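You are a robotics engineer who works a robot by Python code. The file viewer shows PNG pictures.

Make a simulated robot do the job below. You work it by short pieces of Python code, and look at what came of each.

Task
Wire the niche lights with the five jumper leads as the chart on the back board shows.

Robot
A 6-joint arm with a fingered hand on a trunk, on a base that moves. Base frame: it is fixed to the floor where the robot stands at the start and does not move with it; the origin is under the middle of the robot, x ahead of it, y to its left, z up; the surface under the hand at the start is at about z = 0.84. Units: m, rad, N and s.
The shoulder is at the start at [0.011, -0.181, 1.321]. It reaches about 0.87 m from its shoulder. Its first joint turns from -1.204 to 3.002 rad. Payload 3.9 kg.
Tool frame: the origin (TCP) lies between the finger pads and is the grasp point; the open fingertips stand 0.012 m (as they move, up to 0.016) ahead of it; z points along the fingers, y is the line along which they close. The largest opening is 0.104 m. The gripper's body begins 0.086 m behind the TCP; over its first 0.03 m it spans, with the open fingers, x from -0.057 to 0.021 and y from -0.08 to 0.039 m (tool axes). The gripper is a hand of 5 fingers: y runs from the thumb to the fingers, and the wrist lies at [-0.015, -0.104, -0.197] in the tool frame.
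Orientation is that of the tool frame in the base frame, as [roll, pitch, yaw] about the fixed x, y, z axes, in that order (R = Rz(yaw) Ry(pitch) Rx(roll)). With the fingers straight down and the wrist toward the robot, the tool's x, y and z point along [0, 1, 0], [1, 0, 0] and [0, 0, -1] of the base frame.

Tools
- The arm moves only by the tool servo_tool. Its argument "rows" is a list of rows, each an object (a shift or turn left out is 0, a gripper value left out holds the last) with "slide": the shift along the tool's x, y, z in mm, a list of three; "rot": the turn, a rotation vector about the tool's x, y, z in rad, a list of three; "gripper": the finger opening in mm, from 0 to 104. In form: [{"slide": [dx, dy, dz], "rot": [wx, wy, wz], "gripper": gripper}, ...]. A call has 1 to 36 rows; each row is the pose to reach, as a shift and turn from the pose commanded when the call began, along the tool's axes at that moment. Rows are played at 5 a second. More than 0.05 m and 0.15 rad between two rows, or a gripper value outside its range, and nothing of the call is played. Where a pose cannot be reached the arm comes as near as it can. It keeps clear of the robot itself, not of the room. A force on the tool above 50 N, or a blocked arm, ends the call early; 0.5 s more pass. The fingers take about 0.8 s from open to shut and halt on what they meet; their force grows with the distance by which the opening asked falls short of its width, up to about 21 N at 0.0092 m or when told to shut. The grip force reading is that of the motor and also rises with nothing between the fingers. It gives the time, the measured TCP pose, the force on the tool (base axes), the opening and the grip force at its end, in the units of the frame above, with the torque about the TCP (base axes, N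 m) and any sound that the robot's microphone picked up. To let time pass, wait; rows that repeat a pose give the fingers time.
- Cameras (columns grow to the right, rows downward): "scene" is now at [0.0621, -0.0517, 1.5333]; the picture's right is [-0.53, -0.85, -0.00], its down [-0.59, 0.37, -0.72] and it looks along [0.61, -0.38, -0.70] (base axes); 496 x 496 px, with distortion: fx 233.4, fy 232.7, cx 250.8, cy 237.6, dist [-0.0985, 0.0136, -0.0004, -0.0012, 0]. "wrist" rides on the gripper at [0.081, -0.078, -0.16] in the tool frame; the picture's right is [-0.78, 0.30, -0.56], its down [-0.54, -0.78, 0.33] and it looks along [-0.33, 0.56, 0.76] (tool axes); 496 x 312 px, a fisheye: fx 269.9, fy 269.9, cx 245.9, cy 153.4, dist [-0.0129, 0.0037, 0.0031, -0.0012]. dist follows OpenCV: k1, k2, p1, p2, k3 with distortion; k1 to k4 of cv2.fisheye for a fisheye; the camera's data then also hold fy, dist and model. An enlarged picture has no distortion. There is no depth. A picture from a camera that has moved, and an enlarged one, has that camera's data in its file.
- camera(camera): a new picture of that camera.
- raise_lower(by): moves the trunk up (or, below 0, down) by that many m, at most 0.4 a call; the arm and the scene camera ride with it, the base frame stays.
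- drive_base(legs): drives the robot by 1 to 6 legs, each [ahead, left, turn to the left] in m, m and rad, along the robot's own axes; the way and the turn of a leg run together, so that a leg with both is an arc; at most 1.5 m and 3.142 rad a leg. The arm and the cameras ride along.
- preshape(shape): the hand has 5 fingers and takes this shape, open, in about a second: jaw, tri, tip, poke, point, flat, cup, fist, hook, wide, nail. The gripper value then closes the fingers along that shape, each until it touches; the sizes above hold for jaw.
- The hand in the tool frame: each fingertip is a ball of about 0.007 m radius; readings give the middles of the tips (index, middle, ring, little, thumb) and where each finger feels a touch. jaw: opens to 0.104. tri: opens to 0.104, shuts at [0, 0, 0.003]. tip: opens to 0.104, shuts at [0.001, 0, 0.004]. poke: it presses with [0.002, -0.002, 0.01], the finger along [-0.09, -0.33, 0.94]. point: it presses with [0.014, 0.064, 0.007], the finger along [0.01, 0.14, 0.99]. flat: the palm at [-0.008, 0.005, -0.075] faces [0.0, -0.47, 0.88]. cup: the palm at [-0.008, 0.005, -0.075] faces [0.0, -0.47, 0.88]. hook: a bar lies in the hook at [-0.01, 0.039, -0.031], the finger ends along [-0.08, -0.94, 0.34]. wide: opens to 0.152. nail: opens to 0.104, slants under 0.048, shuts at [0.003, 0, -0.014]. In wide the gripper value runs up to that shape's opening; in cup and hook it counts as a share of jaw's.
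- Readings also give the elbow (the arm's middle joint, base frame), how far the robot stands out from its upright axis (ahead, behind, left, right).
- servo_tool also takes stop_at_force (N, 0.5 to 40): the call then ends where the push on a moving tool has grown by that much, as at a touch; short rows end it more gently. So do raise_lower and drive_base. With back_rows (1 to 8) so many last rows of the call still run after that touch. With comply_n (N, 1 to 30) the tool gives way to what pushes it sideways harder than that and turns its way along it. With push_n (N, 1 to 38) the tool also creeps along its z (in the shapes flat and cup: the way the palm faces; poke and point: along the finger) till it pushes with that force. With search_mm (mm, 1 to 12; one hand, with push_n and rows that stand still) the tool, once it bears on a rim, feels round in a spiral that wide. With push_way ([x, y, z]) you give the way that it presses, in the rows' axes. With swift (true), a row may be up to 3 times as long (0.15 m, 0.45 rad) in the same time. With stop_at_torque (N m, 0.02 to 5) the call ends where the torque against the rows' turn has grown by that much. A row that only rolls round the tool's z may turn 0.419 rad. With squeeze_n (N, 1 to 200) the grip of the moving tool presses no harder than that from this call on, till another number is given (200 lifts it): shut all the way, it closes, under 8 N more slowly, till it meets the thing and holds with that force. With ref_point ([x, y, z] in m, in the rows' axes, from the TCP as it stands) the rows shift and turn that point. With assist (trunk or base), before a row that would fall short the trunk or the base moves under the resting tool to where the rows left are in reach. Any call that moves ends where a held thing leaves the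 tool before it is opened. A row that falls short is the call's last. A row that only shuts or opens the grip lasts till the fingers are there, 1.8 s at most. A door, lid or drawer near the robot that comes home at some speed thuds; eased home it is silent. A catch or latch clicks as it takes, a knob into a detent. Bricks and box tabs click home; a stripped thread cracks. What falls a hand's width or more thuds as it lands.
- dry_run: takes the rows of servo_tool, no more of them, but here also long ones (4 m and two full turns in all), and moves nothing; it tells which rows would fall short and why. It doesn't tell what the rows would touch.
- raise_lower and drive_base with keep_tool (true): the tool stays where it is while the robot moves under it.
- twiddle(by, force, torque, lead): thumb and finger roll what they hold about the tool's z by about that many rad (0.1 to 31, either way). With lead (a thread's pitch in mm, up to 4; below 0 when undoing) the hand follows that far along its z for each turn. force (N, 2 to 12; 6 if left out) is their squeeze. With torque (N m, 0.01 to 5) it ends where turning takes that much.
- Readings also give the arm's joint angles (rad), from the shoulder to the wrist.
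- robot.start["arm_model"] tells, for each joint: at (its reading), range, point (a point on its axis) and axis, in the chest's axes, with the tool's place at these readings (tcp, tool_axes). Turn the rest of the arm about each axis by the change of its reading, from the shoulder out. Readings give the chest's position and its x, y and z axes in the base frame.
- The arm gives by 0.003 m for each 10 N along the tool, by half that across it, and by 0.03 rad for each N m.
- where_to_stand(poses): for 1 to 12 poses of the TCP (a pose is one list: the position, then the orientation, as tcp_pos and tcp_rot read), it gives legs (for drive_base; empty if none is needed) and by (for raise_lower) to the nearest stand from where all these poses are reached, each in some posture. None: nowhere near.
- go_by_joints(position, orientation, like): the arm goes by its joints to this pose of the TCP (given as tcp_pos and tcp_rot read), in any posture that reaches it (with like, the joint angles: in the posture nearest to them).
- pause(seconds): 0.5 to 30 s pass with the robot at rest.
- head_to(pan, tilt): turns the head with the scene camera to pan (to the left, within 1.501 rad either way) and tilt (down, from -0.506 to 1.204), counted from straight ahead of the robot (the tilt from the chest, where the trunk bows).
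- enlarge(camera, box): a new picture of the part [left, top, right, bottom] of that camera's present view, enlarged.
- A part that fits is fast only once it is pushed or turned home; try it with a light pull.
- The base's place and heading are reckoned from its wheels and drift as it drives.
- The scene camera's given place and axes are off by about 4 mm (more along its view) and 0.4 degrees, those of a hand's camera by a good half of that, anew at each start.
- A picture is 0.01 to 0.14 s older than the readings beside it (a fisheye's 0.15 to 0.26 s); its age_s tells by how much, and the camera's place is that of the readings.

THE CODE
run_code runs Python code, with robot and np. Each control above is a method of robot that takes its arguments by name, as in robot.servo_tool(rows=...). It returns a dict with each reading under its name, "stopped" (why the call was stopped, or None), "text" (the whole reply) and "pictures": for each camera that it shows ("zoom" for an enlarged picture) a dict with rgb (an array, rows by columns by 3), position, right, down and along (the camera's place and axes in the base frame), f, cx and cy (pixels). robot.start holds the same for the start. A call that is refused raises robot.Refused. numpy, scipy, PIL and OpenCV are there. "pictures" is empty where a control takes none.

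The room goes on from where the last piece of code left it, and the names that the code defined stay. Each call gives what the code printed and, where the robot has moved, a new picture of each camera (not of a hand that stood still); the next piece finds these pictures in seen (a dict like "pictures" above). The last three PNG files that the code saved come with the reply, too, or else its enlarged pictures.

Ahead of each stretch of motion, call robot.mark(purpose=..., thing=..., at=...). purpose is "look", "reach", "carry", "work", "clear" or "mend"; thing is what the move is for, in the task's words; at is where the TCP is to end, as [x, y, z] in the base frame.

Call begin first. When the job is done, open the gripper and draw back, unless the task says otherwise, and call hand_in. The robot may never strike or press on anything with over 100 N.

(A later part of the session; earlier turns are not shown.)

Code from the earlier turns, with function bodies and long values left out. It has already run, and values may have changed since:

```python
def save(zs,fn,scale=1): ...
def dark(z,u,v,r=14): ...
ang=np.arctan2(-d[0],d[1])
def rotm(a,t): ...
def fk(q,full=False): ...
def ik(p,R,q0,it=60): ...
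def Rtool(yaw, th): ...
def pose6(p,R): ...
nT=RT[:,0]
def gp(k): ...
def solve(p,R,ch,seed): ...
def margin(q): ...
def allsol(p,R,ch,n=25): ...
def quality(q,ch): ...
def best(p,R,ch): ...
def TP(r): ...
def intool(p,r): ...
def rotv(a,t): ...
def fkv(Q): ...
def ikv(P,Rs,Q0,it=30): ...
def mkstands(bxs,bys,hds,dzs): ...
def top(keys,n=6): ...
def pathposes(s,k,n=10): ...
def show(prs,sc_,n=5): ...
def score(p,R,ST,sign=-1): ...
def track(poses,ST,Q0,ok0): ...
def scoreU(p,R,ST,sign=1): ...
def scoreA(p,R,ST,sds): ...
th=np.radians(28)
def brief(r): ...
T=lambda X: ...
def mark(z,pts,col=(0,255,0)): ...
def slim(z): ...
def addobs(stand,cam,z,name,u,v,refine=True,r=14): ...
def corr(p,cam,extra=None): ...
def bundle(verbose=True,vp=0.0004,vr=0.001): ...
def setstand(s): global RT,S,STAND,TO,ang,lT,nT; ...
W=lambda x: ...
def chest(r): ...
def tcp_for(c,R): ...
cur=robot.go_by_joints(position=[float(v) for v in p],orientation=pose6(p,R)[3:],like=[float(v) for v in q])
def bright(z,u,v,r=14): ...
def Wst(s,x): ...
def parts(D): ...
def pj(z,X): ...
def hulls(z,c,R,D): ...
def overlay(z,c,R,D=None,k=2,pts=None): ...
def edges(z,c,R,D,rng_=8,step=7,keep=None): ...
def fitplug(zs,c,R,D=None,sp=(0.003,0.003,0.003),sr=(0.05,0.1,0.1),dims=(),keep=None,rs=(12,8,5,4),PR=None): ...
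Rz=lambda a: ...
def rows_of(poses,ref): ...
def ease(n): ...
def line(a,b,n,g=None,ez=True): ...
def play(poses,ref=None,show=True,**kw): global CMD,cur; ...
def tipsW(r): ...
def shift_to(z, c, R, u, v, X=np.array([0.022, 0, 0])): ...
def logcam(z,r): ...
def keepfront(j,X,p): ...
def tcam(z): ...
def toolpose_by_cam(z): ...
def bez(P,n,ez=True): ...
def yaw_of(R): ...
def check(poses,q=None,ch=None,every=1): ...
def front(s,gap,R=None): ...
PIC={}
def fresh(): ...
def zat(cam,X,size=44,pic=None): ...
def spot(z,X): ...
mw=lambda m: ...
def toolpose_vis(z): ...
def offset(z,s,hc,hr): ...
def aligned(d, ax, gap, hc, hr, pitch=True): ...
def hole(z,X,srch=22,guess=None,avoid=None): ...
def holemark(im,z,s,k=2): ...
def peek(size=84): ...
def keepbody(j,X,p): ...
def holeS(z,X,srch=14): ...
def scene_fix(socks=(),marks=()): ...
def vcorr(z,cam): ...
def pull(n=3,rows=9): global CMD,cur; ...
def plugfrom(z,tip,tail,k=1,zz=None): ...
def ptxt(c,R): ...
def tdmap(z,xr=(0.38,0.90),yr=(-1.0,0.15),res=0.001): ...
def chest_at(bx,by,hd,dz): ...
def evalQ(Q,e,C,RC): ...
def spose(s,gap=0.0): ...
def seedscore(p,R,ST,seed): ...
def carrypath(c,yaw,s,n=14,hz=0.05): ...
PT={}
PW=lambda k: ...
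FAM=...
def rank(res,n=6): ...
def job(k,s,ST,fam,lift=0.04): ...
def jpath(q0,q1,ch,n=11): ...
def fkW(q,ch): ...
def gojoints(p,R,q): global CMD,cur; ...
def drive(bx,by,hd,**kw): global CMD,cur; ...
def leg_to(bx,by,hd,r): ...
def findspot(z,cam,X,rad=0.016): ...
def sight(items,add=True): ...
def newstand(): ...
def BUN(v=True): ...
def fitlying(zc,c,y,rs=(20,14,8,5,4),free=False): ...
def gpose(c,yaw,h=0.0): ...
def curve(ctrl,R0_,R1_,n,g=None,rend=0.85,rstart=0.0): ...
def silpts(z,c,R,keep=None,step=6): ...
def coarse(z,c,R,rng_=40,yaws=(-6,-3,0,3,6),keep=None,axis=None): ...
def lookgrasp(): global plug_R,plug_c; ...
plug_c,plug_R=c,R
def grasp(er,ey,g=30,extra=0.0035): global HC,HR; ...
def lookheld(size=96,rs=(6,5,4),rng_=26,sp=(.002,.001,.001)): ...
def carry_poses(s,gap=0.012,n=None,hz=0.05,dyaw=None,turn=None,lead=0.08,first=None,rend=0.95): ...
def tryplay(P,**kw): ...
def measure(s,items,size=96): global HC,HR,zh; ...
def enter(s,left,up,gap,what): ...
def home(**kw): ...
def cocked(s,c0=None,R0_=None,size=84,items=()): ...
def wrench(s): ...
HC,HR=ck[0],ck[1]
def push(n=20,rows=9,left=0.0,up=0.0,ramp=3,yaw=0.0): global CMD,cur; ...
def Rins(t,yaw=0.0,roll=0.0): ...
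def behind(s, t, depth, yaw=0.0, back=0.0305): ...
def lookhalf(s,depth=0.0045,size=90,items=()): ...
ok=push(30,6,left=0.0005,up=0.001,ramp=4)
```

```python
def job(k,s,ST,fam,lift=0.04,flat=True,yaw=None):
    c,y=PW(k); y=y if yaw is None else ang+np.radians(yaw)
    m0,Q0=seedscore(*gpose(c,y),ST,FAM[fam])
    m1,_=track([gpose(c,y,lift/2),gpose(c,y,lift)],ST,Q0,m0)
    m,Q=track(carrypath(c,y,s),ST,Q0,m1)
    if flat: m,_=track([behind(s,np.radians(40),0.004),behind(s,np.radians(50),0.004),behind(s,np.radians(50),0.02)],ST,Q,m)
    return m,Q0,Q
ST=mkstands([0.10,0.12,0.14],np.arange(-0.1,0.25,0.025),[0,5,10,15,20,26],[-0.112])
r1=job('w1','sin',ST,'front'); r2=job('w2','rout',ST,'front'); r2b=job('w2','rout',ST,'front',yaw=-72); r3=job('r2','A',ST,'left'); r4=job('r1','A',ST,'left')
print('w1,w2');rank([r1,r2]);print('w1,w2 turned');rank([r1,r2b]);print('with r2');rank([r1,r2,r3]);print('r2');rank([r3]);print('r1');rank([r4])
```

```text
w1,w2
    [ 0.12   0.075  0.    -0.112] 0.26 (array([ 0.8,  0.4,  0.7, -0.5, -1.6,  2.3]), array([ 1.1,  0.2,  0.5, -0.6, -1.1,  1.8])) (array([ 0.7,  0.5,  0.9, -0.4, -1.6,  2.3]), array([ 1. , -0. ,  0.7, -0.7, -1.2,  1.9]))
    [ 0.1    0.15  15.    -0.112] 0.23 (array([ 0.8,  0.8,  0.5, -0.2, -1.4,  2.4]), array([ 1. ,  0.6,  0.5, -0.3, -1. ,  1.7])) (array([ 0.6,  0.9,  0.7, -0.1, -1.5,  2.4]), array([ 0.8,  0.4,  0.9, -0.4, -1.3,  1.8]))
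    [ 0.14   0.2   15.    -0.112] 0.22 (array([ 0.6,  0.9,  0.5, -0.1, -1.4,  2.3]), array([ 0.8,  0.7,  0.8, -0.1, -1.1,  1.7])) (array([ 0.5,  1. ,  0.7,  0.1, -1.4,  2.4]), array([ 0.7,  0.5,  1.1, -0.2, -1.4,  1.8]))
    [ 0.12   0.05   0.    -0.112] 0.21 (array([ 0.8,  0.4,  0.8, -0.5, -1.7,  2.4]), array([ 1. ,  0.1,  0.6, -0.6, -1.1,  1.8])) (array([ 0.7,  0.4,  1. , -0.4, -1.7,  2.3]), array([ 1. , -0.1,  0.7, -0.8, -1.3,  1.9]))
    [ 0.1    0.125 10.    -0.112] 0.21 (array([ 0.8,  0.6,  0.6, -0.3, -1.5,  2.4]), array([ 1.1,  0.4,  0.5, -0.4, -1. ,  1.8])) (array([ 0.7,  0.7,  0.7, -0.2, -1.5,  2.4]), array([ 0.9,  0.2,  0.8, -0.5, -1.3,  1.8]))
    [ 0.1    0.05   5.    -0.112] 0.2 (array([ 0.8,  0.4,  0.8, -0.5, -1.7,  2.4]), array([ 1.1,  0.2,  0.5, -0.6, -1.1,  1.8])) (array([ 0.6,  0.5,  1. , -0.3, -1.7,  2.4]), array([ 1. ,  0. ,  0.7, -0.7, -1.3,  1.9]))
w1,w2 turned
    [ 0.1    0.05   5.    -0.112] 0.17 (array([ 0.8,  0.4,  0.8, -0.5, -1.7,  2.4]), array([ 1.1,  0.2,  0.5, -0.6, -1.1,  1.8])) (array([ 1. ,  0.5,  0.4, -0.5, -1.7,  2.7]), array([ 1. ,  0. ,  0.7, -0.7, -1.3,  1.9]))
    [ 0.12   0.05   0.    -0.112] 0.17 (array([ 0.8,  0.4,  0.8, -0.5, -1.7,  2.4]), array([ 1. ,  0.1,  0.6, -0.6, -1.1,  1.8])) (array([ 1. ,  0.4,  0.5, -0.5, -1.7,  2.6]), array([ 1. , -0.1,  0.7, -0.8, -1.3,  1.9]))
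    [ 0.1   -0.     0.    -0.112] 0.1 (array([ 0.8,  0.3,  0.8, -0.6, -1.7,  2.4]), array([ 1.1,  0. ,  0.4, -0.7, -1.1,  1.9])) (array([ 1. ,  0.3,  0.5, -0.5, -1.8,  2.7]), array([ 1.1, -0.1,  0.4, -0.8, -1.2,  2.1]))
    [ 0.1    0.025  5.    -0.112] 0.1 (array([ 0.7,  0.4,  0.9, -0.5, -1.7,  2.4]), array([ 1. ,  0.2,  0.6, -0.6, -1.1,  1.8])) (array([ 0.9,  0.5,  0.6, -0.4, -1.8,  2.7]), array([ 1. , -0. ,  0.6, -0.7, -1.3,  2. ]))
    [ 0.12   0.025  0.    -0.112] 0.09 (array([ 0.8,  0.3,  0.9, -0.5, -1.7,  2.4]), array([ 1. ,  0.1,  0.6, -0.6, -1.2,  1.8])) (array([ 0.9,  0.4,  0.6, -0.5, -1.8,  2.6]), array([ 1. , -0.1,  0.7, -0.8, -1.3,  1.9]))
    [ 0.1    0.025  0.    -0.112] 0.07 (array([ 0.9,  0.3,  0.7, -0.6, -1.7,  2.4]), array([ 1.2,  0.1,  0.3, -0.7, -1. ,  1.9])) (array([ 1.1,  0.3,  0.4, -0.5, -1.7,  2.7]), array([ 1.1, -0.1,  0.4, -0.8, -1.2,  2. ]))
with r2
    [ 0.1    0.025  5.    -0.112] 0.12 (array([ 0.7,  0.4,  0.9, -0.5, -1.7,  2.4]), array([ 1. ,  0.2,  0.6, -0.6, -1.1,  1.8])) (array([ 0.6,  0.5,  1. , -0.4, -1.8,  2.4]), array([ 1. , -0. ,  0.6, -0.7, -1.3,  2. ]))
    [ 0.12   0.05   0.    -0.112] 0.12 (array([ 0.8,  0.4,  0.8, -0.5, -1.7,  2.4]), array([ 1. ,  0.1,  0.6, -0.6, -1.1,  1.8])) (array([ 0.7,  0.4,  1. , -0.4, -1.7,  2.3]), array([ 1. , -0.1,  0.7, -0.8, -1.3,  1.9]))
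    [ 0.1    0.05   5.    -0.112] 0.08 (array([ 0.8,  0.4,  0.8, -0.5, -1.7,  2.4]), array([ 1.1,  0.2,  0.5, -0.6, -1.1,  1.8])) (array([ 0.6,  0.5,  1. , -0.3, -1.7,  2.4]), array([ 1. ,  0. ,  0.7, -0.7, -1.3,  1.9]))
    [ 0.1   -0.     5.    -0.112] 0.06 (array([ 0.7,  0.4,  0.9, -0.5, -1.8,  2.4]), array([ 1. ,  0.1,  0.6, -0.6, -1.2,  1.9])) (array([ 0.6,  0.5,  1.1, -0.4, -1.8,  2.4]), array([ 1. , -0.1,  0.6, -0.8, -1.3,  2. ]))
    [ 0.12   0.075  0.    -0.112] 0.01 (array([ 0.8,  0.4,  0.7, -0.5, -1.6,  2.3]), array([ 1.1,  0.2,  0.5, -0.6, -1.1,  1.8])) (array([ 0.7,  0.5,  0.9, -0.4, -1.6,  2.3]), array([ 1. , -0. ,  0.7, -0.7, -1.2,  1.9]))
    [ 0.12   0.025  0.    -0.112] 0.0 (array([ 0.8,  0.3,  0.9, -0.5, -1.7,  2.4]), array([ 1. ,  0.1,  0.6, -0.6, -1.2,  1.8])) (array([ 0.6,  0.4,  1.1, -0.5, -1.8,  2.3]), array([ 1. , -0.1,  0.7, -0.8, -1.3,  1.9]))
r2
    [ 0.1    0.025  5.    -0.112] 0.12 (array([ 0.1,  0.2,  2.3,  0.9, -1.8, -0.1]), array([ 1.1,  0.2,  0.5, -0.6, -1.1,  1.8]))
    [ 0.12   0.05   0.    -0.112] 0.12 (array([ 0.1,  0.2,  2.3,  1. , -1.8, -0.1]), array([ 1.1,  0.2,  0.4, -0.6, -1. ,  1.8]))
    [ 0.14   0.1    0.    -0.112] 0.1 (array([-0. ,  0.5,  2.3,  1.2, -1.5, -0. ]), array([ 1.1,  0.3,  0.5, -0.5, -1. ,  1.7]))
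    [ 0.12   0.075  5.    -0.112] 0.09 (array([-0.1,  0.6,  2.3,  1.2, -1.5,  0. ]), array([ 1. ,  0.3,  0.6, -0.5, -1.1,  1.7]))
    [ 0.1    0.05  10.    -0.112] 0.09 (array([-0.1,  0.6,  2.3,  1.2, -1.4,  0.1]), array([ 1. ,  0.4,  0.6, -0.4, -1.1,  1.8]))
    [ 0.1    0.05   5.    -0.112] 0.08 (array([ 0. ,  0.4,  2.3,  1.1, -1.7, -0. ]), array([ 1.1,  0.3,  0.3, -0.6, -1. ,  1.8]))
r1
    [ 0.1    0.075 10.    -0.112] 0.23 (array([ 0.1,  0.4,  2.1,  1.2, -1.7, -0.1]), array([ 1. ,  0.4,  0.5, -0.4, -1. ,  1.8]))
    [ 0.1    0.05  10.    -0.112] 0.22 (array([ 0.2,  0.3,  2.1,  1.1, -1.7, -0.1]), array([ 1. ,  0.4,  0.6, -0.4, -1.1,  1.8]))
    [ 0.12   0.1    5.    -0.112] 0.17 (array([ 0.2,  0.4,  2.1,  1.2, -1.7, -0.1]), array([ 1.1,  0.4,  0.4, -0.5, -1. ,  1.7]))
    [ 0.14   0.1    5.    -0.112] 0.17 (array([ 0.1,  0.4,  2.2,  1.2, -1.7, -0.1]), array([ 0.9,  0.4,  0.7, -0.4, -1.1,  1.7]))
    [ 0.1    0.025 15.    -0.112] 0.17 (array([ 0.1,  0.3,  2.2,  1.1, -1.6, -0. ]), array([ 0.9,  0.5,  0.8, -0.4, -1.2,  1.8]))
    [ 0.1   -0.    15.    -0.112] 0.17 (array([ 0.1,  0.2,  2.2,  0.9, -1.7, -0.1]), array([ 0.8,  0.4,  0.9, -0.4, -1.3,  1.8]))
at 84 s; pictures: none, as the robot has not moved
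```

```python
def rank1(res,n=2):
    m=np.min([r[0] for r in res],0)
    return [(tuple(ST[0][i][:3].round(3).tolist()),round(float(m[i]),2)) for i in np.argsort(-m)[:n] if m[i]>0]
FAM['mid']=[0.5,0.5,0,1.3,0.0,-1.2,1.7]
for dz in (-0.02,-0.06,-0.112):
    ST=mkstands([0.08,0.11,0.14],np.arange(-0.55,0.25,0.05),[0,10,20,30,40],[dz])
    print('dz',dz)
    print(' white',rank1([job('w1','sin',ST,'front'),job('w2','rout',ST,'front',yaw=-65)],3))
    for k,s,f in [('r2','A','left'),('r1','A','left'),('b2','B','left'),('b2','bar','left'),('b1','bar','left'),('b1','B','left'),('y2','C','mid')]:
        print(' ',k,s,rank1([job(k,s,ST,f)],3))
```

```text
dz -0.02
 white [((0.14, 0.1, 20.0), 0.25), ((0.14, 0.05, 10.0), 0.23), ((0.11, 0.05, 20.0), 0.23)]
  r2 A [((0.08, -0.15, 30.0), 0.31), ((0.08, -0.2, 40.0), 0.3), ((0.08, -0.1, 30.0), 0.25)]
  r1 A [((0.08, -0.1, 30.0), 0.38), ((0.08, -0.15, 30.0), 0.35), ((0.08, -0.05, 30.0), 0.35)]
  b2 B [((0.14, -0.2, 0.0), 0.17), ((0.11, -0.25, 10.0), 0.11), ((0.14, -0.25, 10.0), 0.1)]
  b2 bar [((0.08, -0.45, 30.0), 0.11), ((0.11, -0.4, 20.0), 0.06), ((0.14, -0.4, 20.0), 0.01)]
  b1 bar [((0.08, -0.45, 30.0), 0.21), ((0.11, -0.4, 20.0), 0.16), ((0.14, -0.4, 20.0), 0.1)]
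  b1 B [((0.14, -0.15, 0.0), 0.21), ((0.11, -0.2, 10.0), 0.2), ((0.14, -0.2, 0.0), 0.18)]
  y2 C [((0.08, -0.05, 30.0), 0.17), ((0.14, 0.05, 20.0), 0.16), ((0.11, -0.1, 30.0), 0.14)]
dz -0.06
 white [((0.14, 0.1, 10.0), 0.26), ((0.11, 0.1, 20.0), 0.24), ((0.14, 0.05, 0.0), 0.24)]
  r2 A [((0.08, -0.1, 20.0), 0.23), ((0.08, -0.15, 30.0), 0.19), ((0.08, -0.2, 40.0), 0.18)]
  r1 A [((0.08, -0.15, 30.0), 0.32), ((0.08, -0.05, 20.0), 0.31), ((0.08, 0.0, 20.0), 0.31)]
  b2 B []
  b2 bar []
  b1 bar [((0.11, -0.4, 20.0), 0.05), ((0.08, -0.45, 20.0), 0.01), ((0.14, -0.35, 10.0), 0.01)]
  b1 B [((0.14, -0.2, 0.0), 0.15), ((0.11, -0.25, 10.0), 0.12), ((0.08, -0.3, 20.0), 0.11)]
  y2 C [((0.14, 0.05, 20.0), 0.13), ((0.14, 0.1, 20.0), 0.13), ((0.11, 0.05, 20.0), 0.12)]
dz -0.112
 white [((0.11, 0.05, 0.0), 0.19), ((0.08, 0.05, 10.0), 0.18), ((0.08, 0.1, 20.0), 0.18)]
  r2 A [((0.08, 0.0, 10.0), 0.13), ((0.14, 0.1, 0.0), 0.1), ((0.14, 0.05, 0.0), 0.06)]
  r1 A [((0.08, -0.05, 20.0), 0.2), ((0.11, 0.05, 10.0), 0.19), ((0.14, 0.05, 10.0), 0.1)]
  b2 B []
  b2 bar []
  b1 bar []
  b1 B [((0.11, -0.2, 0.0), 0.1), ((0.11, -0.25, 0.0), 0.05), ((0.08, -0.3, 10.0), 0.02)]
  y2 C []
at 84 s; pictures: none, as the robot has not moved
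```

```python
ST=mkstands([0.12,0.14],np.arange(-0.02,0.16,0.02),[8,12,16,20,24],[-0.02])
r1=job('w1','sin',ST,'front');r2=job('w2','rout',ST,'front',yaw=-53);r2b=job('w2','rout',ST,'front',yaw=-68)
print(rank1([r1,r2,r2b],6))
stand=(0.14,0.08,16,-0.02); chn=chest_at(stand[0],stand[1],np.radians(stand[2]),stand[3])
c,y=PW('w1'); qg,e=solve(*gpose(c,y,0.0),chn,FAM['front']); print(qg.round(2))
qg,e=solve(*gpose(c,y,0.06),chn,qg); print(qg.round(2),e)
CMD=toolpose_by_cam(PIC['wrist'])
for back,up,t in [(0.07,0.03,50),(0.11,0.03,45)]:
    pr=CMD[0]-back*nT+np.array([0,0,up]); Rr=Rins(np.radians(t))
    q0,e=solve(pr,Rr,chest(cur),cur['joint angles']); print(q0.round(2),e)
    jpath(q0,qg,chn,9)
```

```text
[((0.12, 0.06, 16.0), 0.26), ((0.14, 0.06, 8.0), 0.26), ((0.14, 0.08, 16.0), 0.26), ((0.12, 0.04, 12.0), 0.25), ((0.14, 0.08, 12.0), 0.24), ((0.14, 0.1, 20.0), 0.24)]
[ 0.34  0.69  0.    0.88 -0.1  -1.55  2.59]
[ 0.27  0.79  0.    1.11  0.   -1.73  2.56] 5.848803466756703e-06
[-0.37  1.57  0.    1.93 -2.76  1.39 -0.1 ] 0.03828831597063427
0.0 tcp [ 0.67 -0.36  1.01] cam [ 0.609 -0.279  1.177] wrist [ 0.526 -0.235  1.127] elb [ 0.319 -0.399  1.287]
0.12 tcp [ 0.696 -0.287  0.983] cam [ 0.605 -0.321  1.153] wrist [ 0.541 -0.238  1.137] elb [ 0.31  -0.4    1.259]
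0.25 tcp [ 0.738 -0.227  1.017] cam [ 0.599 -0.333  1.105] wrist [ 0.559 -0.246  1.149] elb [ 0.305 -0.396  1.229]
0.38 tcp [ 0.787 -0.222  1.09 ] cam [ 0.609 -0.301  1.068] wrist [ 0.578 -0.261  1.161] elb [ 0.304 -0.389  1.2  ]
0.5 tcp [ 0.821 -0.283  1.158] cam [ 0.645 -0.255  1.078] wrist [ 0.597 -0.283  1.169] elb [ 0.307 -0.376  1.171]
0.62 tcp [ 0.824 -0.39   1.178] cam [ 0.694 -0.251  1.13 ] wrist [ 0.614 -0.311  1.166] elb [ 0.314 -0.36   1.144]
0.75 tcp [ 0.788 -0.495  1.13 ] cam [ 0.73  -0.313  1.173] wrist [ 0.629 -0.339  1.15 ] elb [ 0.324 -0.34   1.12 ]
0.88 tcp [ 0.72  -0.547  1.026] cam [ 0.729 -0.405  1.161] wrist [ 0.641 -0.36   1.121] elb [ 0.336 -0.317  1.099]
1.0 tcp [ 0.636 -0.516  0.912] cam [ 0.695 -0.465  1.091] wrist [ 0.652 -0.368  1.079] elb [ 0.351 -0.29   1.082]
[-0.31  1.49  0.    2.03 -2.67  1.55 -0.21] 0.06497044801512313
0.0 tcp [ 0.635 -0.324  0.999] cam [ 0.598 -0.248  1.176] wrist [ 0.51  -0.201  1.138] elb [ 0.313 -0.4    1.267]
0.12 tcp [ 0.67  -0.244  0.978] cam [ 0.599 -0.288  1.155] wrist [ 0.529 -0.208  1.149] elb [ 0.307 -0.398  1.24 ]
0.25 tcp [ 0.719 -0.183  1.018] cam [ 0.595 -0.303  1.111] wrist [ 0.551 -0.22   1.161] elb [ 0.305 -0.393  1.213]
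0.38 tcp [ 0.775 -0.18   1.093] cam [ 0.604 -0.274  1.076] wrist [ 0.574 -0.24   1.172] elb [ 0.305 -0.383  1.187]
0.5 tcp [ 0.818 -0.247  1.161] cam [ 0.638 -0.232  1.086] wrist [ 0.596 -0.267  1.177] elb [ 0.309 -0.371  1.161]
0.62 tcp [ 0.829 -0.361  1.18 ] cam [ 0.689 -0.232  1.137] wrist [ 0.615 -0.298  1.172] elb [ 0.316 -0.355  1.137]
0.75 tcp [ 0.799 -0.475  1.13 ] cam [ 0.729 -0.299  1.178] wrist [ 0.63  -0.33   1.154] elb [ 0.326 -0.336  1.116]
0.88 tcp [ 0.729 -0.537  1.025] cam [ 0.732 -0.398  1.162] wrist [ 0.643 -0.355  1.122] elb [ 0.338 -0.314  1.097]
1.0 tcp [ 0.636 -0.516  0.912] cam [ 0.695 -0.465  1.091] wrist [ 0.652 -0.368  1.079] elb [ 0.351 -0.29   1.082]
at 84 s; pictures: none, as the robot has not moved
```

```python
p0,R0c=CMD
robot.mark(purpose='clear',thing='black lead plug in RECEIVER IN',at=[float(v) for v in p0+[0,0,0.1]])
play([(p0+[0,0,0.002],R0c,22),(p0+[0,0,0.01],R0c,30)])
def trunk(by):
    global cur,CMD
    cur=robot.raise_lower(by=by); brief(cur); CMD=TP(cur); print(cur['chest axes'],cur['trunk travel left (down, up)'])
trunk(0.09)
robot.mark(purpose='reach',thing='white lead, first plug',at=[float(v) for v in gpose(c,y)[0]])
drive(0.13,0.07,16)
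newstand()
s1=sight([('wrist','m4'),('wrist','m9'),('wrist','m2'),('scene','m4'),('scene','m5'),('scene','m9'),('scene','m1')]); BUN()
save(s1,'b.png')
```

```text
t 85.2 stop None tcp [ 0.7482 -0.3302  0.8988] T [ 0.7999 -0.1797  0.8988] rot [3.127, -0.873, -0.183] F [0.3, -0.8, -0.4] M [0.01, 0.0, 0.0] open 0.0303 gf 0.1 
 q [-0.899, 2.192, 0.0, 1.607, -2.47, 0.983, 0.398] base [0.1676, 0.1688, 0.257] chest [0.1588, 0.1642, 1.2064] tips [0.0004, 0.0214, 0.004] [0.0004, -0.023, 0.0038]
  joints allow a turn about the tool's z of: [2.618, -0.349]
  err mm [-0.1082  0.3312  0.4344] mrad [-2.6118  1.4486  2.8982]
t 86.9 stop None tcp [ 0.7475 -0.3319  0.9882] T [ 0.7995 -0.1815  0.9882] rot [3.129, -0.873, -0.185] F [0.1, 0.5, 0.2] M [-0.01, -0.02, 0.0] open 0.0305 gf 0.0 
 q [-1.011, 2.258, 0.0, 1.552, -2.424, 0.935, 0.431] base [0.1676, 0.1688, 0.257] chest [0.1467, 0.161, 1.2987] tips [0.0004, 0.0214, 0.004] [0.0004, -0.023, 0.0038]
[[0.968, 0.2506, -0.0105], [-0.2505, 0.9681, 0.0041], [0.0112, -0.0013, 0.9999]] [-0.401, 0.056]
leg [-0.048 -0.117 -0.174]
t 89.0 stop None tcp [ 0.6282 -0.5463  0.9867] T [ 0.7242 -0.415   0.9867] rot [3.129, -0.877, -0.355] F [-0.9, -0.3, -0.5] M [-0.01, 0.01, 0.02] open 0.0305 gf 0.1 
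 q [-1.009, 2.257, 0.0, 1.552, -2.423, 0.935, 0.429] base [0.1427, 0.0474, 0.085] chest [0.1166, 0.0395, 1.2974] tips [0.0004, 0.0214, 0.004] [0.0004, -0.023, 0.0038]
  base in T [0.1324 0.0728 0.    ] 16.096937885437516
cost 50.8 n 99 maxres mm 0.37 sz 0.8813+-0.0017 zt 0.8363 sy [-0.0496 -0.1777 -0.2317 -0.3517 -0.3976 -0.4377 -0.4777 -0.635  -0.755  -0.8752]
 stand [-0.0002  0.0033 -0.1944] cams [[ 0.5397 -4.1824  1.7524 -3.1986  1.4503  1.9511]
 [-1.24    0.5873 -1.0746  1.1011 -0.0235  1.002 ]] max view [1.2505 0.9243 0.7452 1.955  2.1237 4.7813]
at 89 s; pictures: scene, wrist, b.png
```

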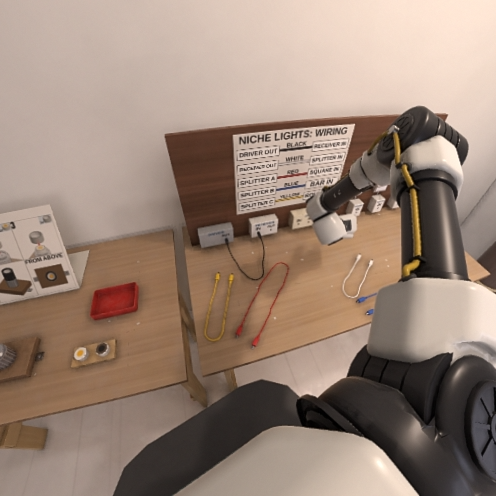

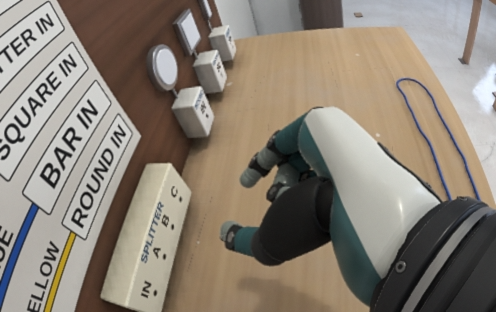

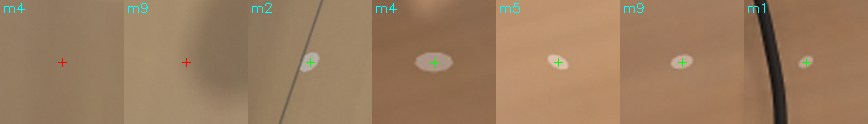

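```python
s1=sight([('wrist',n) for n in ['sin','A','C','round','square']]+[('scene','rout'),('scene','sin')]); BUN()
ims=[]
for k in ('w1','w2'):
    c,y=PW(k); z=zat('scene',c,30); zc=vcorr(z,'scene'); c,R=coarse(zc,c,Rz(y),20); c,R,im=fitlying(zc,c,yaw_of(R),rs=(5,4)); PT[k]=(T(c),yaw_of(R)-ang); ims.append(im[250:750,250:750])
save(ims,'a.png'); save(s1,'b.png')
c,y=PW('w1'); qg,e=solve(*gpose(c,y,0.0),chest(cur),FAM['front']); print(qg.round(2))
pg,Rg=gpose(c,y,0.06); pg=pg-0.015*nT
qg,e=solve(pg,Rg,chest(cur),qg); print(qg.round(2),e)
jpath(np.array(cur['joint angles']),qg,chest(cur),11)
```

```text
cost 52.8 n 106 maxres mm 0.37 sz 0.8812+-0.0016 zt 0.8363 sy [-0.0496 -0.1777 -0.2317 -0.3517 -0.3977 -0.4377 -0.4778 -0.635  -0.755  -0.8752]
 stand [-0.0008  0.002  -0.1933] cams [[ 0.8081 -4.0818  1.6316 -3.1978  1.2057  1.5193]
 [-1.2637  0.7727 -1.0607  1.6251 -0.1553  0.7335]] max view [1.2733 0.937  0.7282 1.8875 2.1485 4.7523]
T [ 0.641  -0.5188  0.8423] yawT -53.1
T [ 0.6027 -0.5477  0.8423] yawT -53.1
[ 0.39  0.66  0.    0.83 -0.14 -1.56  2.6 ]
[ 0.24  0.79  0.    1.16  0.02 -1.78  2.6 ] 1.3539906483883733e-05
0.0 tcp [ 0.72  -0.412  0.99 ] cam [ 0.664 -0.321  1.154] wrist [ 0.579 -0.281  1.104] elb [ 0.452 -0.291  1.383]
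0.1 tcp [ 0.715 -0.398  0.976] cam [ 0.636 -0.385  1.154] wrist [ 0.581 -0.298  1.124] elb [ 0.418 -0.329  1.381]
0.2 tcp [ 0.735 -0.371  0.988] cam [ 0.605 -0.418  1.126] wrist [ 0.584 -0.315  1.143] elb [ 0.384 -0.362  1.368]
0.3 tcp [ 0.769 -0.354  1.03 ] cam [ 0.592 -0.412  1.089] wrist [ 0.587 -0.331  1.158] elb [ 0.352 -0.387  1.344]
0.4 tcp [ 0.799 -0.368  1.093] cam [ 0.605 -0.381  1.069] wrist [ 0.59  -0.349  1.169] elb [ 0.326 -0.403  1.312]
0.5 tcp [ 0.809 -0.417  1.153] cam [ 0.64  -0.35   1.082] wrist [ 0.592 -0.368  1.175] elb [ 0.306 -0.41   1.272]
0.6 tcp [ 0.793 -0.489  1.184] cam [ 0.679 -0.344  1.121] wrist [ 0.595 -0.385  1.172] elb [ 0.295 -0.407  1.228]
0.7 tcp [ 0.752 -0.561  1.168] cam [ 0.702 -0.372  1.161] wrist [ 0.599 -0.398  1.16 ] elb [ 0.293 -0.394  1.184]
0.8 tcp [ 0.702 -0.602  1.102] cam [ 0.705 -0.421  1.175] wrist [ 0.607 -0.403  1.138] elb [ 0.301 -0.371  1.142]
0.9 tcp [ 0.656 -0.589  1.006] cam [ 0.694 -0.461  1.148] wrist [ 0.621 -0.394  1.11 ] elb [ 0.316 -0.34   1.106]
1.0 tcp [ 0.622 -0.516  0.912] cam [ 0.682 -0.467  1.091] wrist [ 0.642 -0.369  1.079] elb [ 0.338 -0.301  1.078]
at 89 s; pictures: a.png, b.png
```

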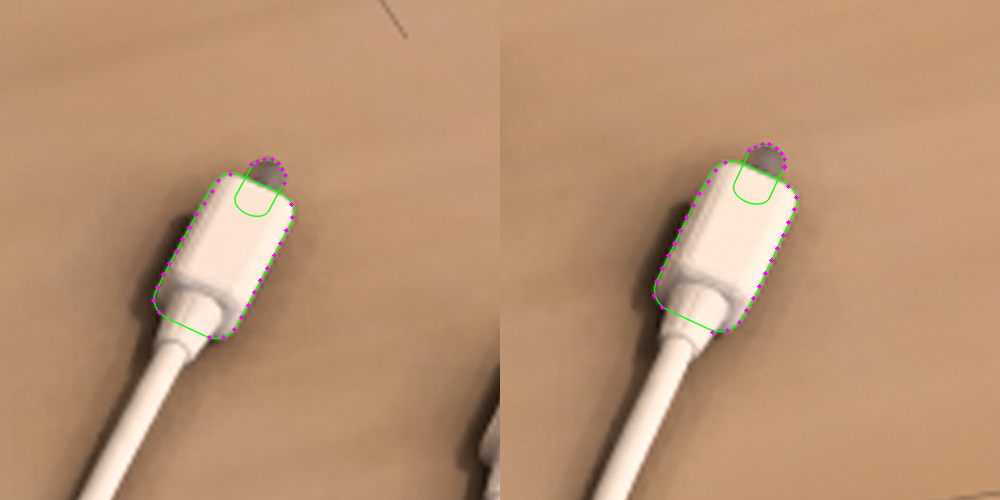

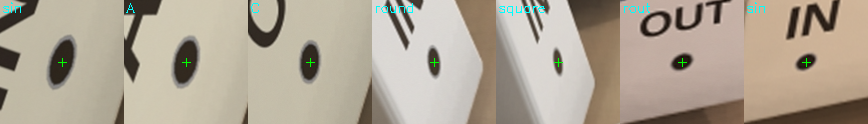

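```python
gojoints(pg,Rg,qg)
def descend(c,y,n=5,g=30,h=0.0035,ctrl=None):
    global CMD,plug_c,plug_R
    fresh(); CMD=toolpose_by_cam(PIC['wrist'])
    z=zat('wrist',c,70); zc=corr(z,'wrist'); c,R=coarse(zc,c,Rz(y),40); c,R,im=fitlying(zc,c,yaw_of(R),rs=(6,5,4)); save(im,'b.png',0.5)
    plug_c,plug_R=c,R; pe,Re=gpose(c,yaw_of(R),h); p0=CMD[0]
    P=curve([p0,(p0+pe)/2*[1,1,0]+[0,0,max(p0[2]*0.7+pe[2]*0.3,pe[2]+0.025)],pe+[0,0,0.02],pe],CMD[1],Re,n,g,0.8)
    if tryplay(P): return lookgrasp()
if not cur['stopped']: er,ey=descend(c,y)
```

```text
t 95.0 stop None tcp [ 0.5097 -0.6235  0.9116] T [ 0.6211 -0.5157  0.9116] rot [3.14, -0.49, -1.12] F [0.8, 0.1, -0.5] M [0.0, -0.02, 0.02] open 0.0305 gf 0.0 
 q [0.223, 0.791, 0.0, 1.196, 0.023, -1.799, 2.613] base [0.1428, 0.0475, 0.085] chest [0.1179, 0.0406, 1.2991] tips [0.0004, 0.0214, 0.004] [0.0004, -0.023, 0.0038]
  err [-0.4435  0.7897 -0.2   ] q asked [ 0.24  0.79  0.    1.16  0.02 -1.78  2.6 ]
T [ 0.6398 -0.5165  0.8423] yawT -52.0
margins [0.26, 0.31, 0.36, 0.41, 0.41] end q [ 0.36  0.67  0.    0.88 -0.12 -1.57  2.59] step 0.015 0.006
t 96.5 stop None tcp [ 0.5245 -0.6237  0.857 ] T [ 0.6357 -0.5131  0.857 ] rot [3.14, -0.488, -1.103] F [0.5, 0.4, -0.1] M [-0.01, -0.03, -0.01] open 0.0305 gf 0.0 
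 q [0.34, 0.675, 0.0, 0.929, -0.119, -1.609, 2.594] base [0.1428, 0.0475, 0.085] chest [0.1181, 0.0408, 1.2991] tips [0.0004, 0.0214, 0.004] [0.0004, -0.023, 0.0038]
  joints allow a turn about the tool's z of: [0.698, -2.269]
  err mm [0.1437 1.1599 1.7   ] mrad [-0.3186  1.5349 -2.4657]
plug T [ 0.6389 -0.5179  0.8423] yawT -52.2 in tool [-1.7563 -0.8176 14.5947] to go fwd,left,up [ 0.8769 -1.1824 -4.9641] yaw err -0.17131940553007408 roll,pitch [ 0.0189 -0.454 ]
at 97 s; pictures: scene, wrist, b.png, a.png
```

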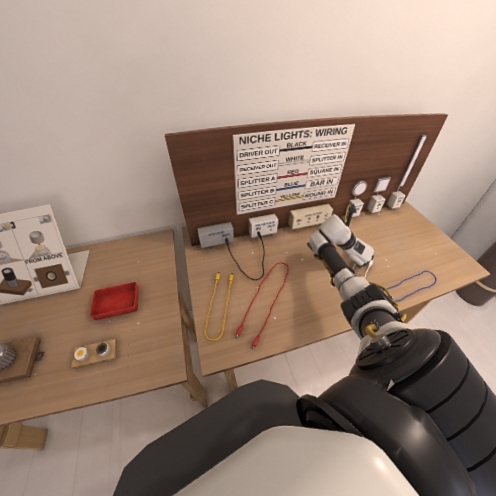

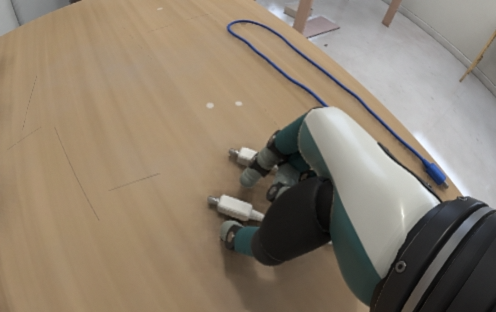

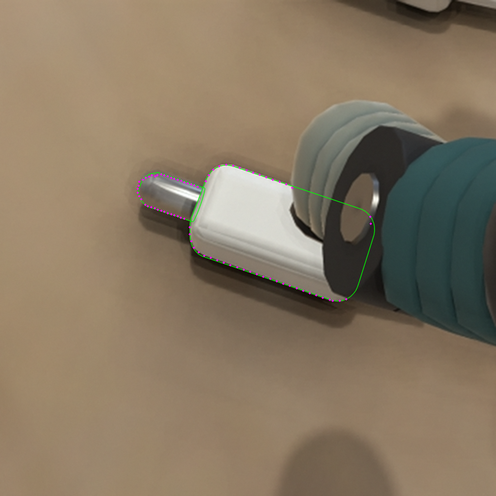

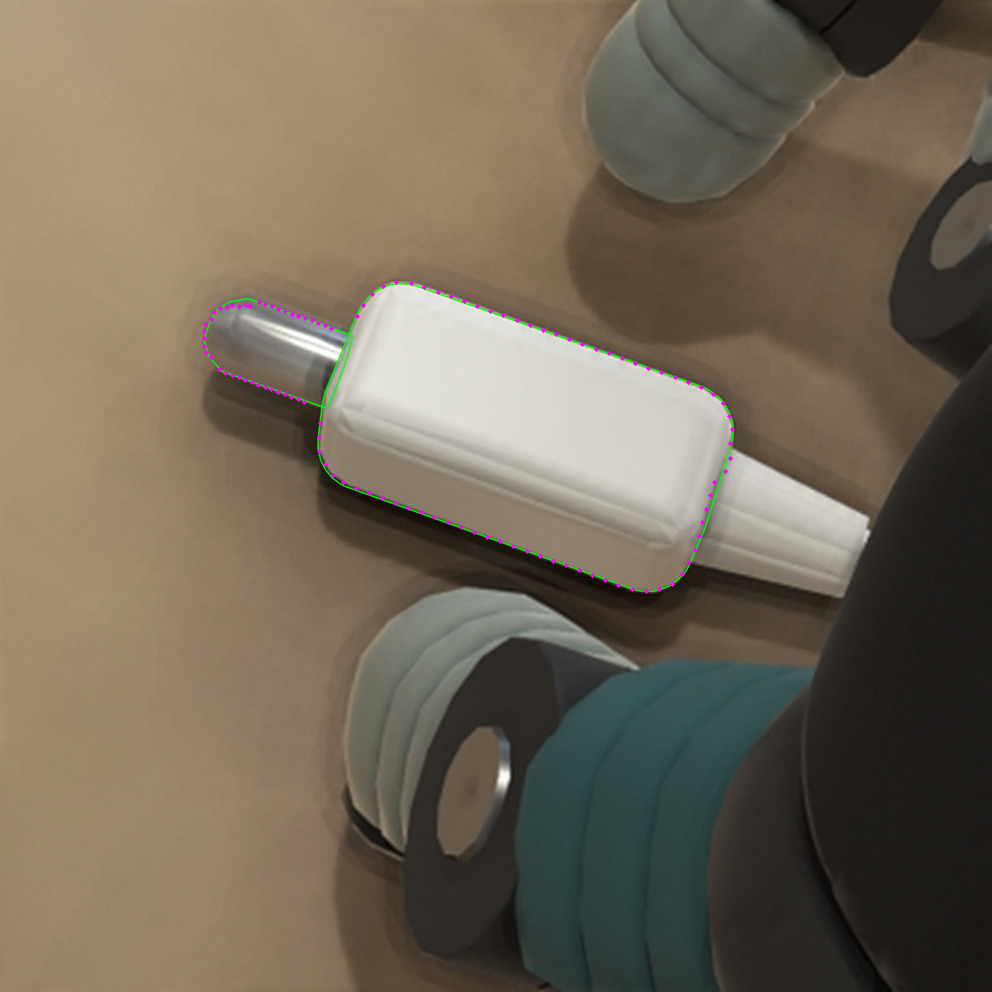

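```python
GOFF=np.array([0.0008,-0.002,0.0103]); er=er+np.array([-0.0011,0,0])
def grasp(er,ey,g=30,extra=0.0035):
    global HC,HR
    p0,R0c=CMD; Ry=Rz(yaw_of(R0c)); Rn=Rz(ey)@R0c if abs(ey)>0.015 else R0c
    lat=Ry@np.array([er[0],er[1],0])
    zs=np.arange(0.0015,-er[2]+extra,0.001)
    play([(p0+lat*min(1,(i+1)/2)-[0,0,dz],Rn,g) for i,dz in enumerate(zs)],stop_at_force=1.8)
    p0,R0c=CMD; p0=p0+[0,0,0.0003]
    play([(p0,R0c,0),(p0,R0c,0)])
    HC=GOFF.copy(); HR=Rtool(0,th).T
    fresh(); zh,HC,HR,im=lookheld(); save(im,'b.png',0.6)
    return 0.003<cur['opening']<0.014 and cur['gripper_force']>5
if grasp(er,ey):
    P=carry_poses('sin',dyaw=np.radians(1.5),gap=0.010)
    robot.mark(purpose='carry',thing='white lead plug to SPLITTER IN',at=[float(v) for v in P[-1][0]])
    if tryplay(P): d,ax=measure('sin',['A','B','C','round'])
```

```text
t 98.5 stop stopped in row 7: the force on the tool changed by as much as was asked; the commanded pose now lies on the row's line, as far along as the tool got tcp [ 0.5255 -0.6275  0.853 ] T [ 0.6374 -0.5166  0.853 ] rot [-3.142, -0.488, -1.104] F [0.2, -0.3, 0.5] M [-0.01, -0.02, 0.0] open 0.0312 gf 0.2 
 q [0.349, 0.67, 0.0, 0.904, -0.126, -1.59, 2.595] base [0.1428, 0.0475, 0.085] chest [0.118, 0.0409, 1.2991] tips [0.0004, 0.0214, 0.004] [0.0004, -0.023, 0.0038]
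  touch: [-, -, -, -, [-0.0065, -0.0253, 0.0111]] | joints allow a turn about the tool's z of: [0.698, -2.269] | stopped in row 7: the force on the tool changed by as much as was asked; the commanded pose now lies on the row's line, as far along as the tool got
  err mm [ 2.9246 -1.8254  5.2   ] mrad [ 0.3252  0.7091 -2.9096]
t 100.6 stop None tcp [ 0.5245 -0.6252  0.852 ] T [ 0.636  -0.5146  0.852 ] rot [3.14, -0.488, -1.103] F [-0.2, 0.0, 0.6] M [-0.03, -0.02, 0.02] open 0.0095 gf 9.3 
 q [0.344, 0.67, 0.0, 0.909, -0.124, -1.593, 2.597] base [0.1428, 0.0475, 0.085] chest [0.1181, 0.0407, 1.2991] tips [0.0012, 0.0098, 0.0043] [-0.0006, -0.0113, 0.002]
  touch: [[0.0017, 0.0064, 0.0041], -, -, -, [0.0002, -0.0059, 0.0028]] | joints allow a turn about the tool's z of: [0.698, -2.269]
  err mm [-1.4233  2.065  -1.3   ] mrad [-0.6424  0.8267  0.4443]
held c [0.4026 0.082  9.2693] tip [19.4331 -0.6147 20.2855] roll,pitch,yaw deg [0.4986 2.0644 1.8159]
margins [0.43, 0.42, 0.41, 0.42, 0.46, 0.52, 0.61, 0.7, 0.73, 0.68] end q [ 0.52  0.47  0.    0.96 -0.33 -1.18  1.95] step 0.043 0.13
t 103.3 stop None tcp [ 0.7237 -0.4952  0.8871] T [ 0.8065 -0.3487  0.8871] rot [-3.134, -0.49, -0.222] F [0.0, -0.6, 0.7] M [0.0, 0.01, 0.01] open 0.0087 gf 9.7 
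 q [0.504, 0.459, 0.0, 1.002, -0.33, -1.208, 1.953] base [0.1428, 0.0475, 0.085] chest [0.1165, 0.0405, 1.2981] tips [0.0019, 0.0098, 0.0045] [0.0007, -0.0117, 0.0026]
  touch: [[0.0011, 0.0059, 0.0039], -, -, -, [-0.0001, -0.0058, 0.0029]] | joints allow a turn about the tool's z of: [0.873, -1.396]
  err mm [-1.3148  2.8038 -1.5978] mrad [ 6.6632 -1.491   1.095 ]
cost 56.2 n 111 maxres mm 0.38 sz 0.8813+-0.0015 zt 0.8364 sy [-0.0497 -0.1777 -0.2317 -0.3516 -0.3976 -0.4377 -0.4777 -0.6349 -0.7548 -0.875 ]
 stand [-0.0001  0.0027 -0.1946] cams [[ 0.7692 -4.2204  1.9766 -3.1949  1.367   1.6763]
 [-1.2621  0.8622 -0.9291  1.7166 -0.2193  0.7266]] max view [1.3093 0.9282 0.7956 1.9474 2.1412 4.803 ]
held c [ 0.9691 -0.406   9.3313] tip [20.411  -2.5293 19.4062] roll,pitch,yaw deg [-2.4269 -0.6037  5.5388]
hole - tip (ahead,left,up) mm [10.4356 -4.6562  2.3764] plug axis yaw,pitch-up deg [4.0946 0.6702]
at 103 s; pictures: scene, wrist, b.png, a.png
```

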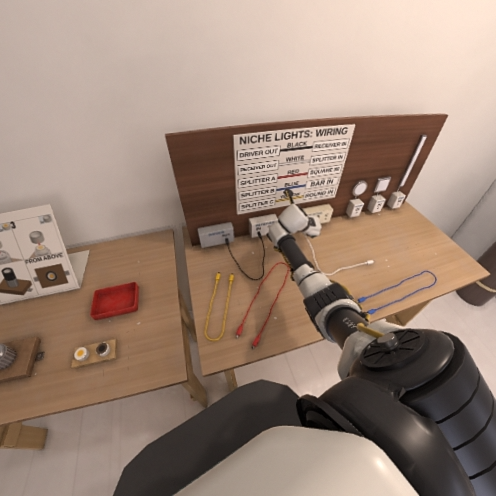

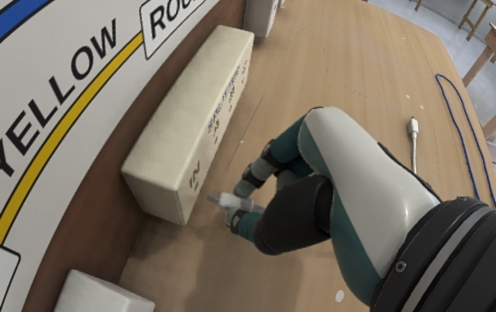

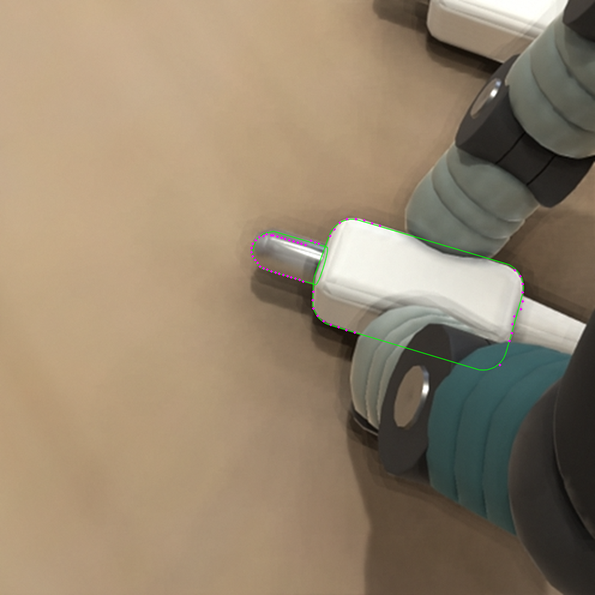

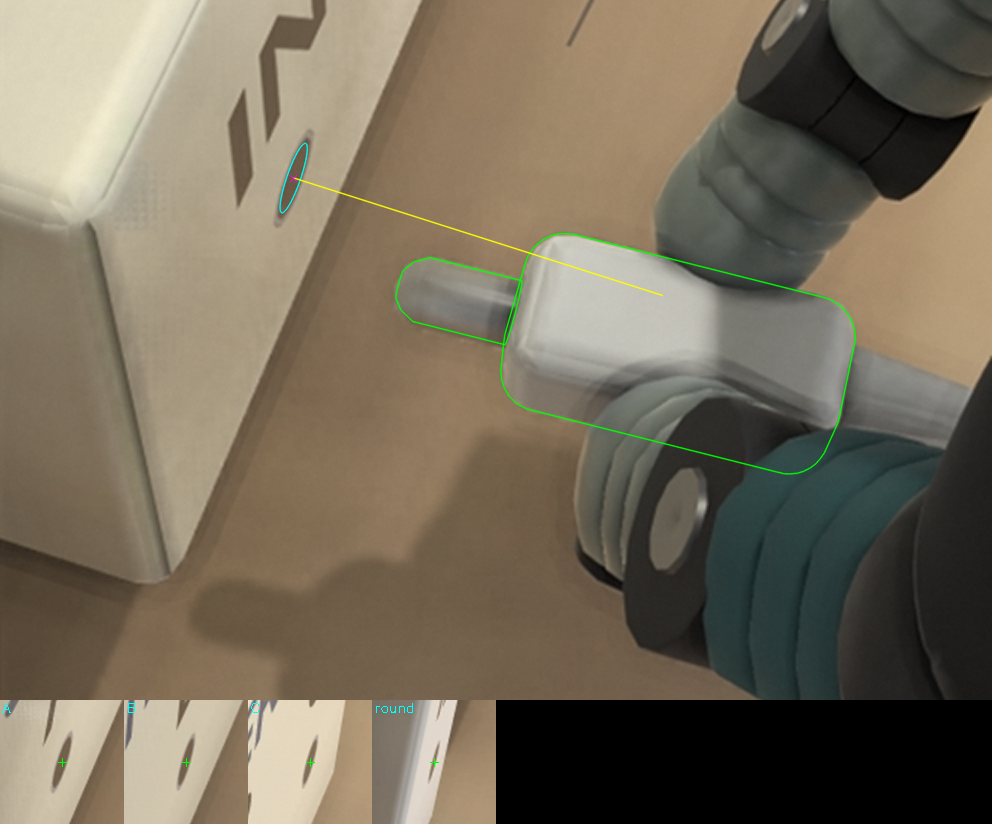

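```python
def lineup(s,items,gap=0.003):
    global d,ax
    tg=aligned(d,ax,gap,HC,HR,pitch=False)
    if tryplay(line(CMD,tg,4,0)): d,ax=measure(s,items)
lineup('sin',['A','B','C','round'])
```

```text
margins [0.66, 0.63, 0.61, 0.59] end q [ 0.6   0.44  0.    0.85 -0.38 -1.19  2.01] step 0.003 0.023
t 104.5 stop None tcp [ 0.7293 -0.4985  0.8908] T [ 0.8125 -0.3507  0.8908] rot [-3.137, -0.491, -0.294] F [0.3, 0.4, -1.2] M [0.0, -0.01, 0.01] open 0.0087 gf 9.6 
 q [0.567, 0.442, 0.0, 0.918, -0.377, -1.222, 2.009] base [0.1428, 0.0475, 0.085] chest [0.1168, 0.0406, 1.2981] tips [0.0019, 0.0098, 0.0045] [0.0007, -0.0117, 0.0026]
  touch: [[0.002, 0.0058, 0.0038], -, -, -, [0.001, -0.0058, 0.0032]] | joints allow a turn about the tool's z of: [0.698, -1.571]
  err mm [-2.5585  3.3577 -0.2742] mrad [ 3.8077 -2.6927 -0.8492]
cost 75.5 n 116 maxres mm 0.4 sz 0.8817+-0.0015 zt 0.8367 sy [-0.0497 -0.1777 -0.2317 -0.3516 -0.3976 -0.4376 -0.4776 -0.6347 -0.7546 -0.8748]
 stand [ 0.0009  0.005  -0.197 ] cams [[ 0.9496 -4.4699  1.5681 -3.3107  1.0154  1.851 ]
 [-1.2005  0.7425 -1.213   1.9239 -0.4639  0.3312]] max view [1.3205 0.9114 0.946  2.1463 3.6842 5.3475]
held c [ 1.5297 -0.1403  9.2248] tip [21.3988 -1.1498 18.6162] roll,pitch,yaw deg [-3.8661 -2.699   2.6329]
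hole - tip (ahead,left,up) mm [ 4.344   2.0942 -1.1246] plug axis yaw,pitch-up deg [-2.3451  2.8761]
at 105 s; pictures: scene, wrist, a.png
```

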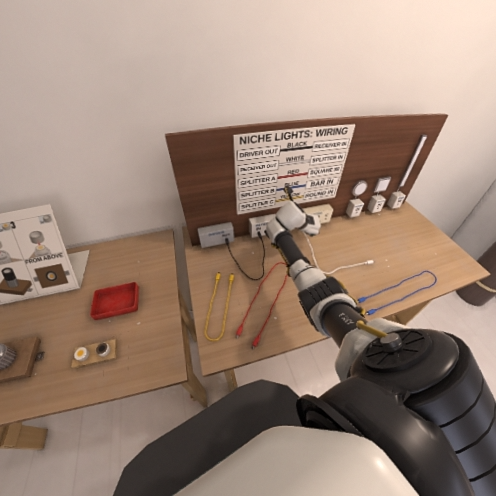

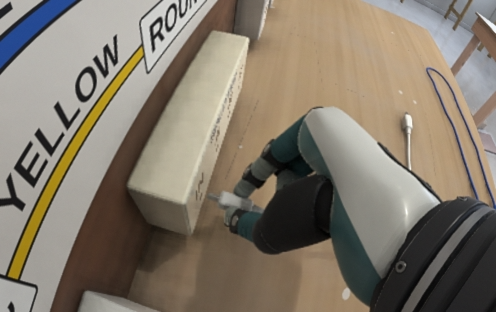

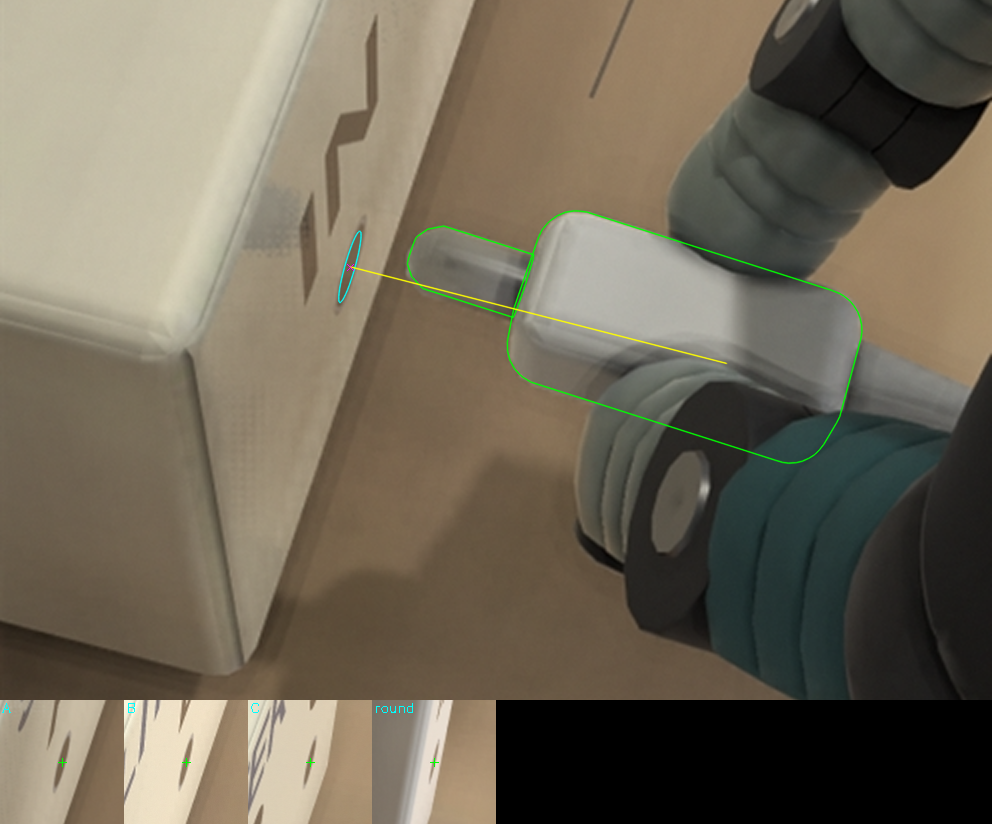

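```python
zh=enter('sin',0.0015,-0.0008,d[0],'white lead plug into SPLITTER IN'); wrench('sin')
ck=cocked('sin',HC-0.001*HR[:,0],HR)
```

```text
t 106.9 stop stopped in row 9: the force on the tool changed by as much as was asked; the commanded pose now lies on the row's line, as far along as the tool got tcp [ 0.7383 -0.5001  0.8904] T [ 0.822  -0.3509  0.8904] rot [-3.138, -0.488, -0.292] F [-2.2, 1.4, 0.1] M [-0.03, -0.03, 0.01] open 0.0065 gf 20.9 
 q [0.616, 0.431, 0.0, 0.84, -0.4, -1.19, 2.009] base [0.1428, 0.0475, 0.085] chest [0.1164, 0.041, 1.2981] tips [0.0014, 0.0083, 0.0034] [-0.0002, -0.0085, 0.0022]
  touch: [[0.001, 0.0073, 0.0034], -, -, -, [-0.0003, -0.004, 0.0019]] | joints allow a turn about the tool's z of: [0.524, -1.396] | stopped in row 9: the force on the tool changed by as much as was asked; the commanded pose now lies on the row's line, as far along as the tool got
  err mm [-5.9274  2.0442  0.1258] mrad [3.2239 0.3898 0.6756]
moved [ 9.1391  0.1925 -0.4   ] F [-2.4315  0.9423  0.1   ]
F [-2.4  0.9  0.1] M about hole [-0.028 -0.044 -0.012]
in tool [0.2434 1.5474 8.5182] [-1.6838 -0.7639  8.3169] axis yaw,pitch [2.9609 0.7371] centre - hole (T) mm [-19.5992  -0.269   -0.2538]
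at 107 s; pictures: scene, wrist, a.png
```

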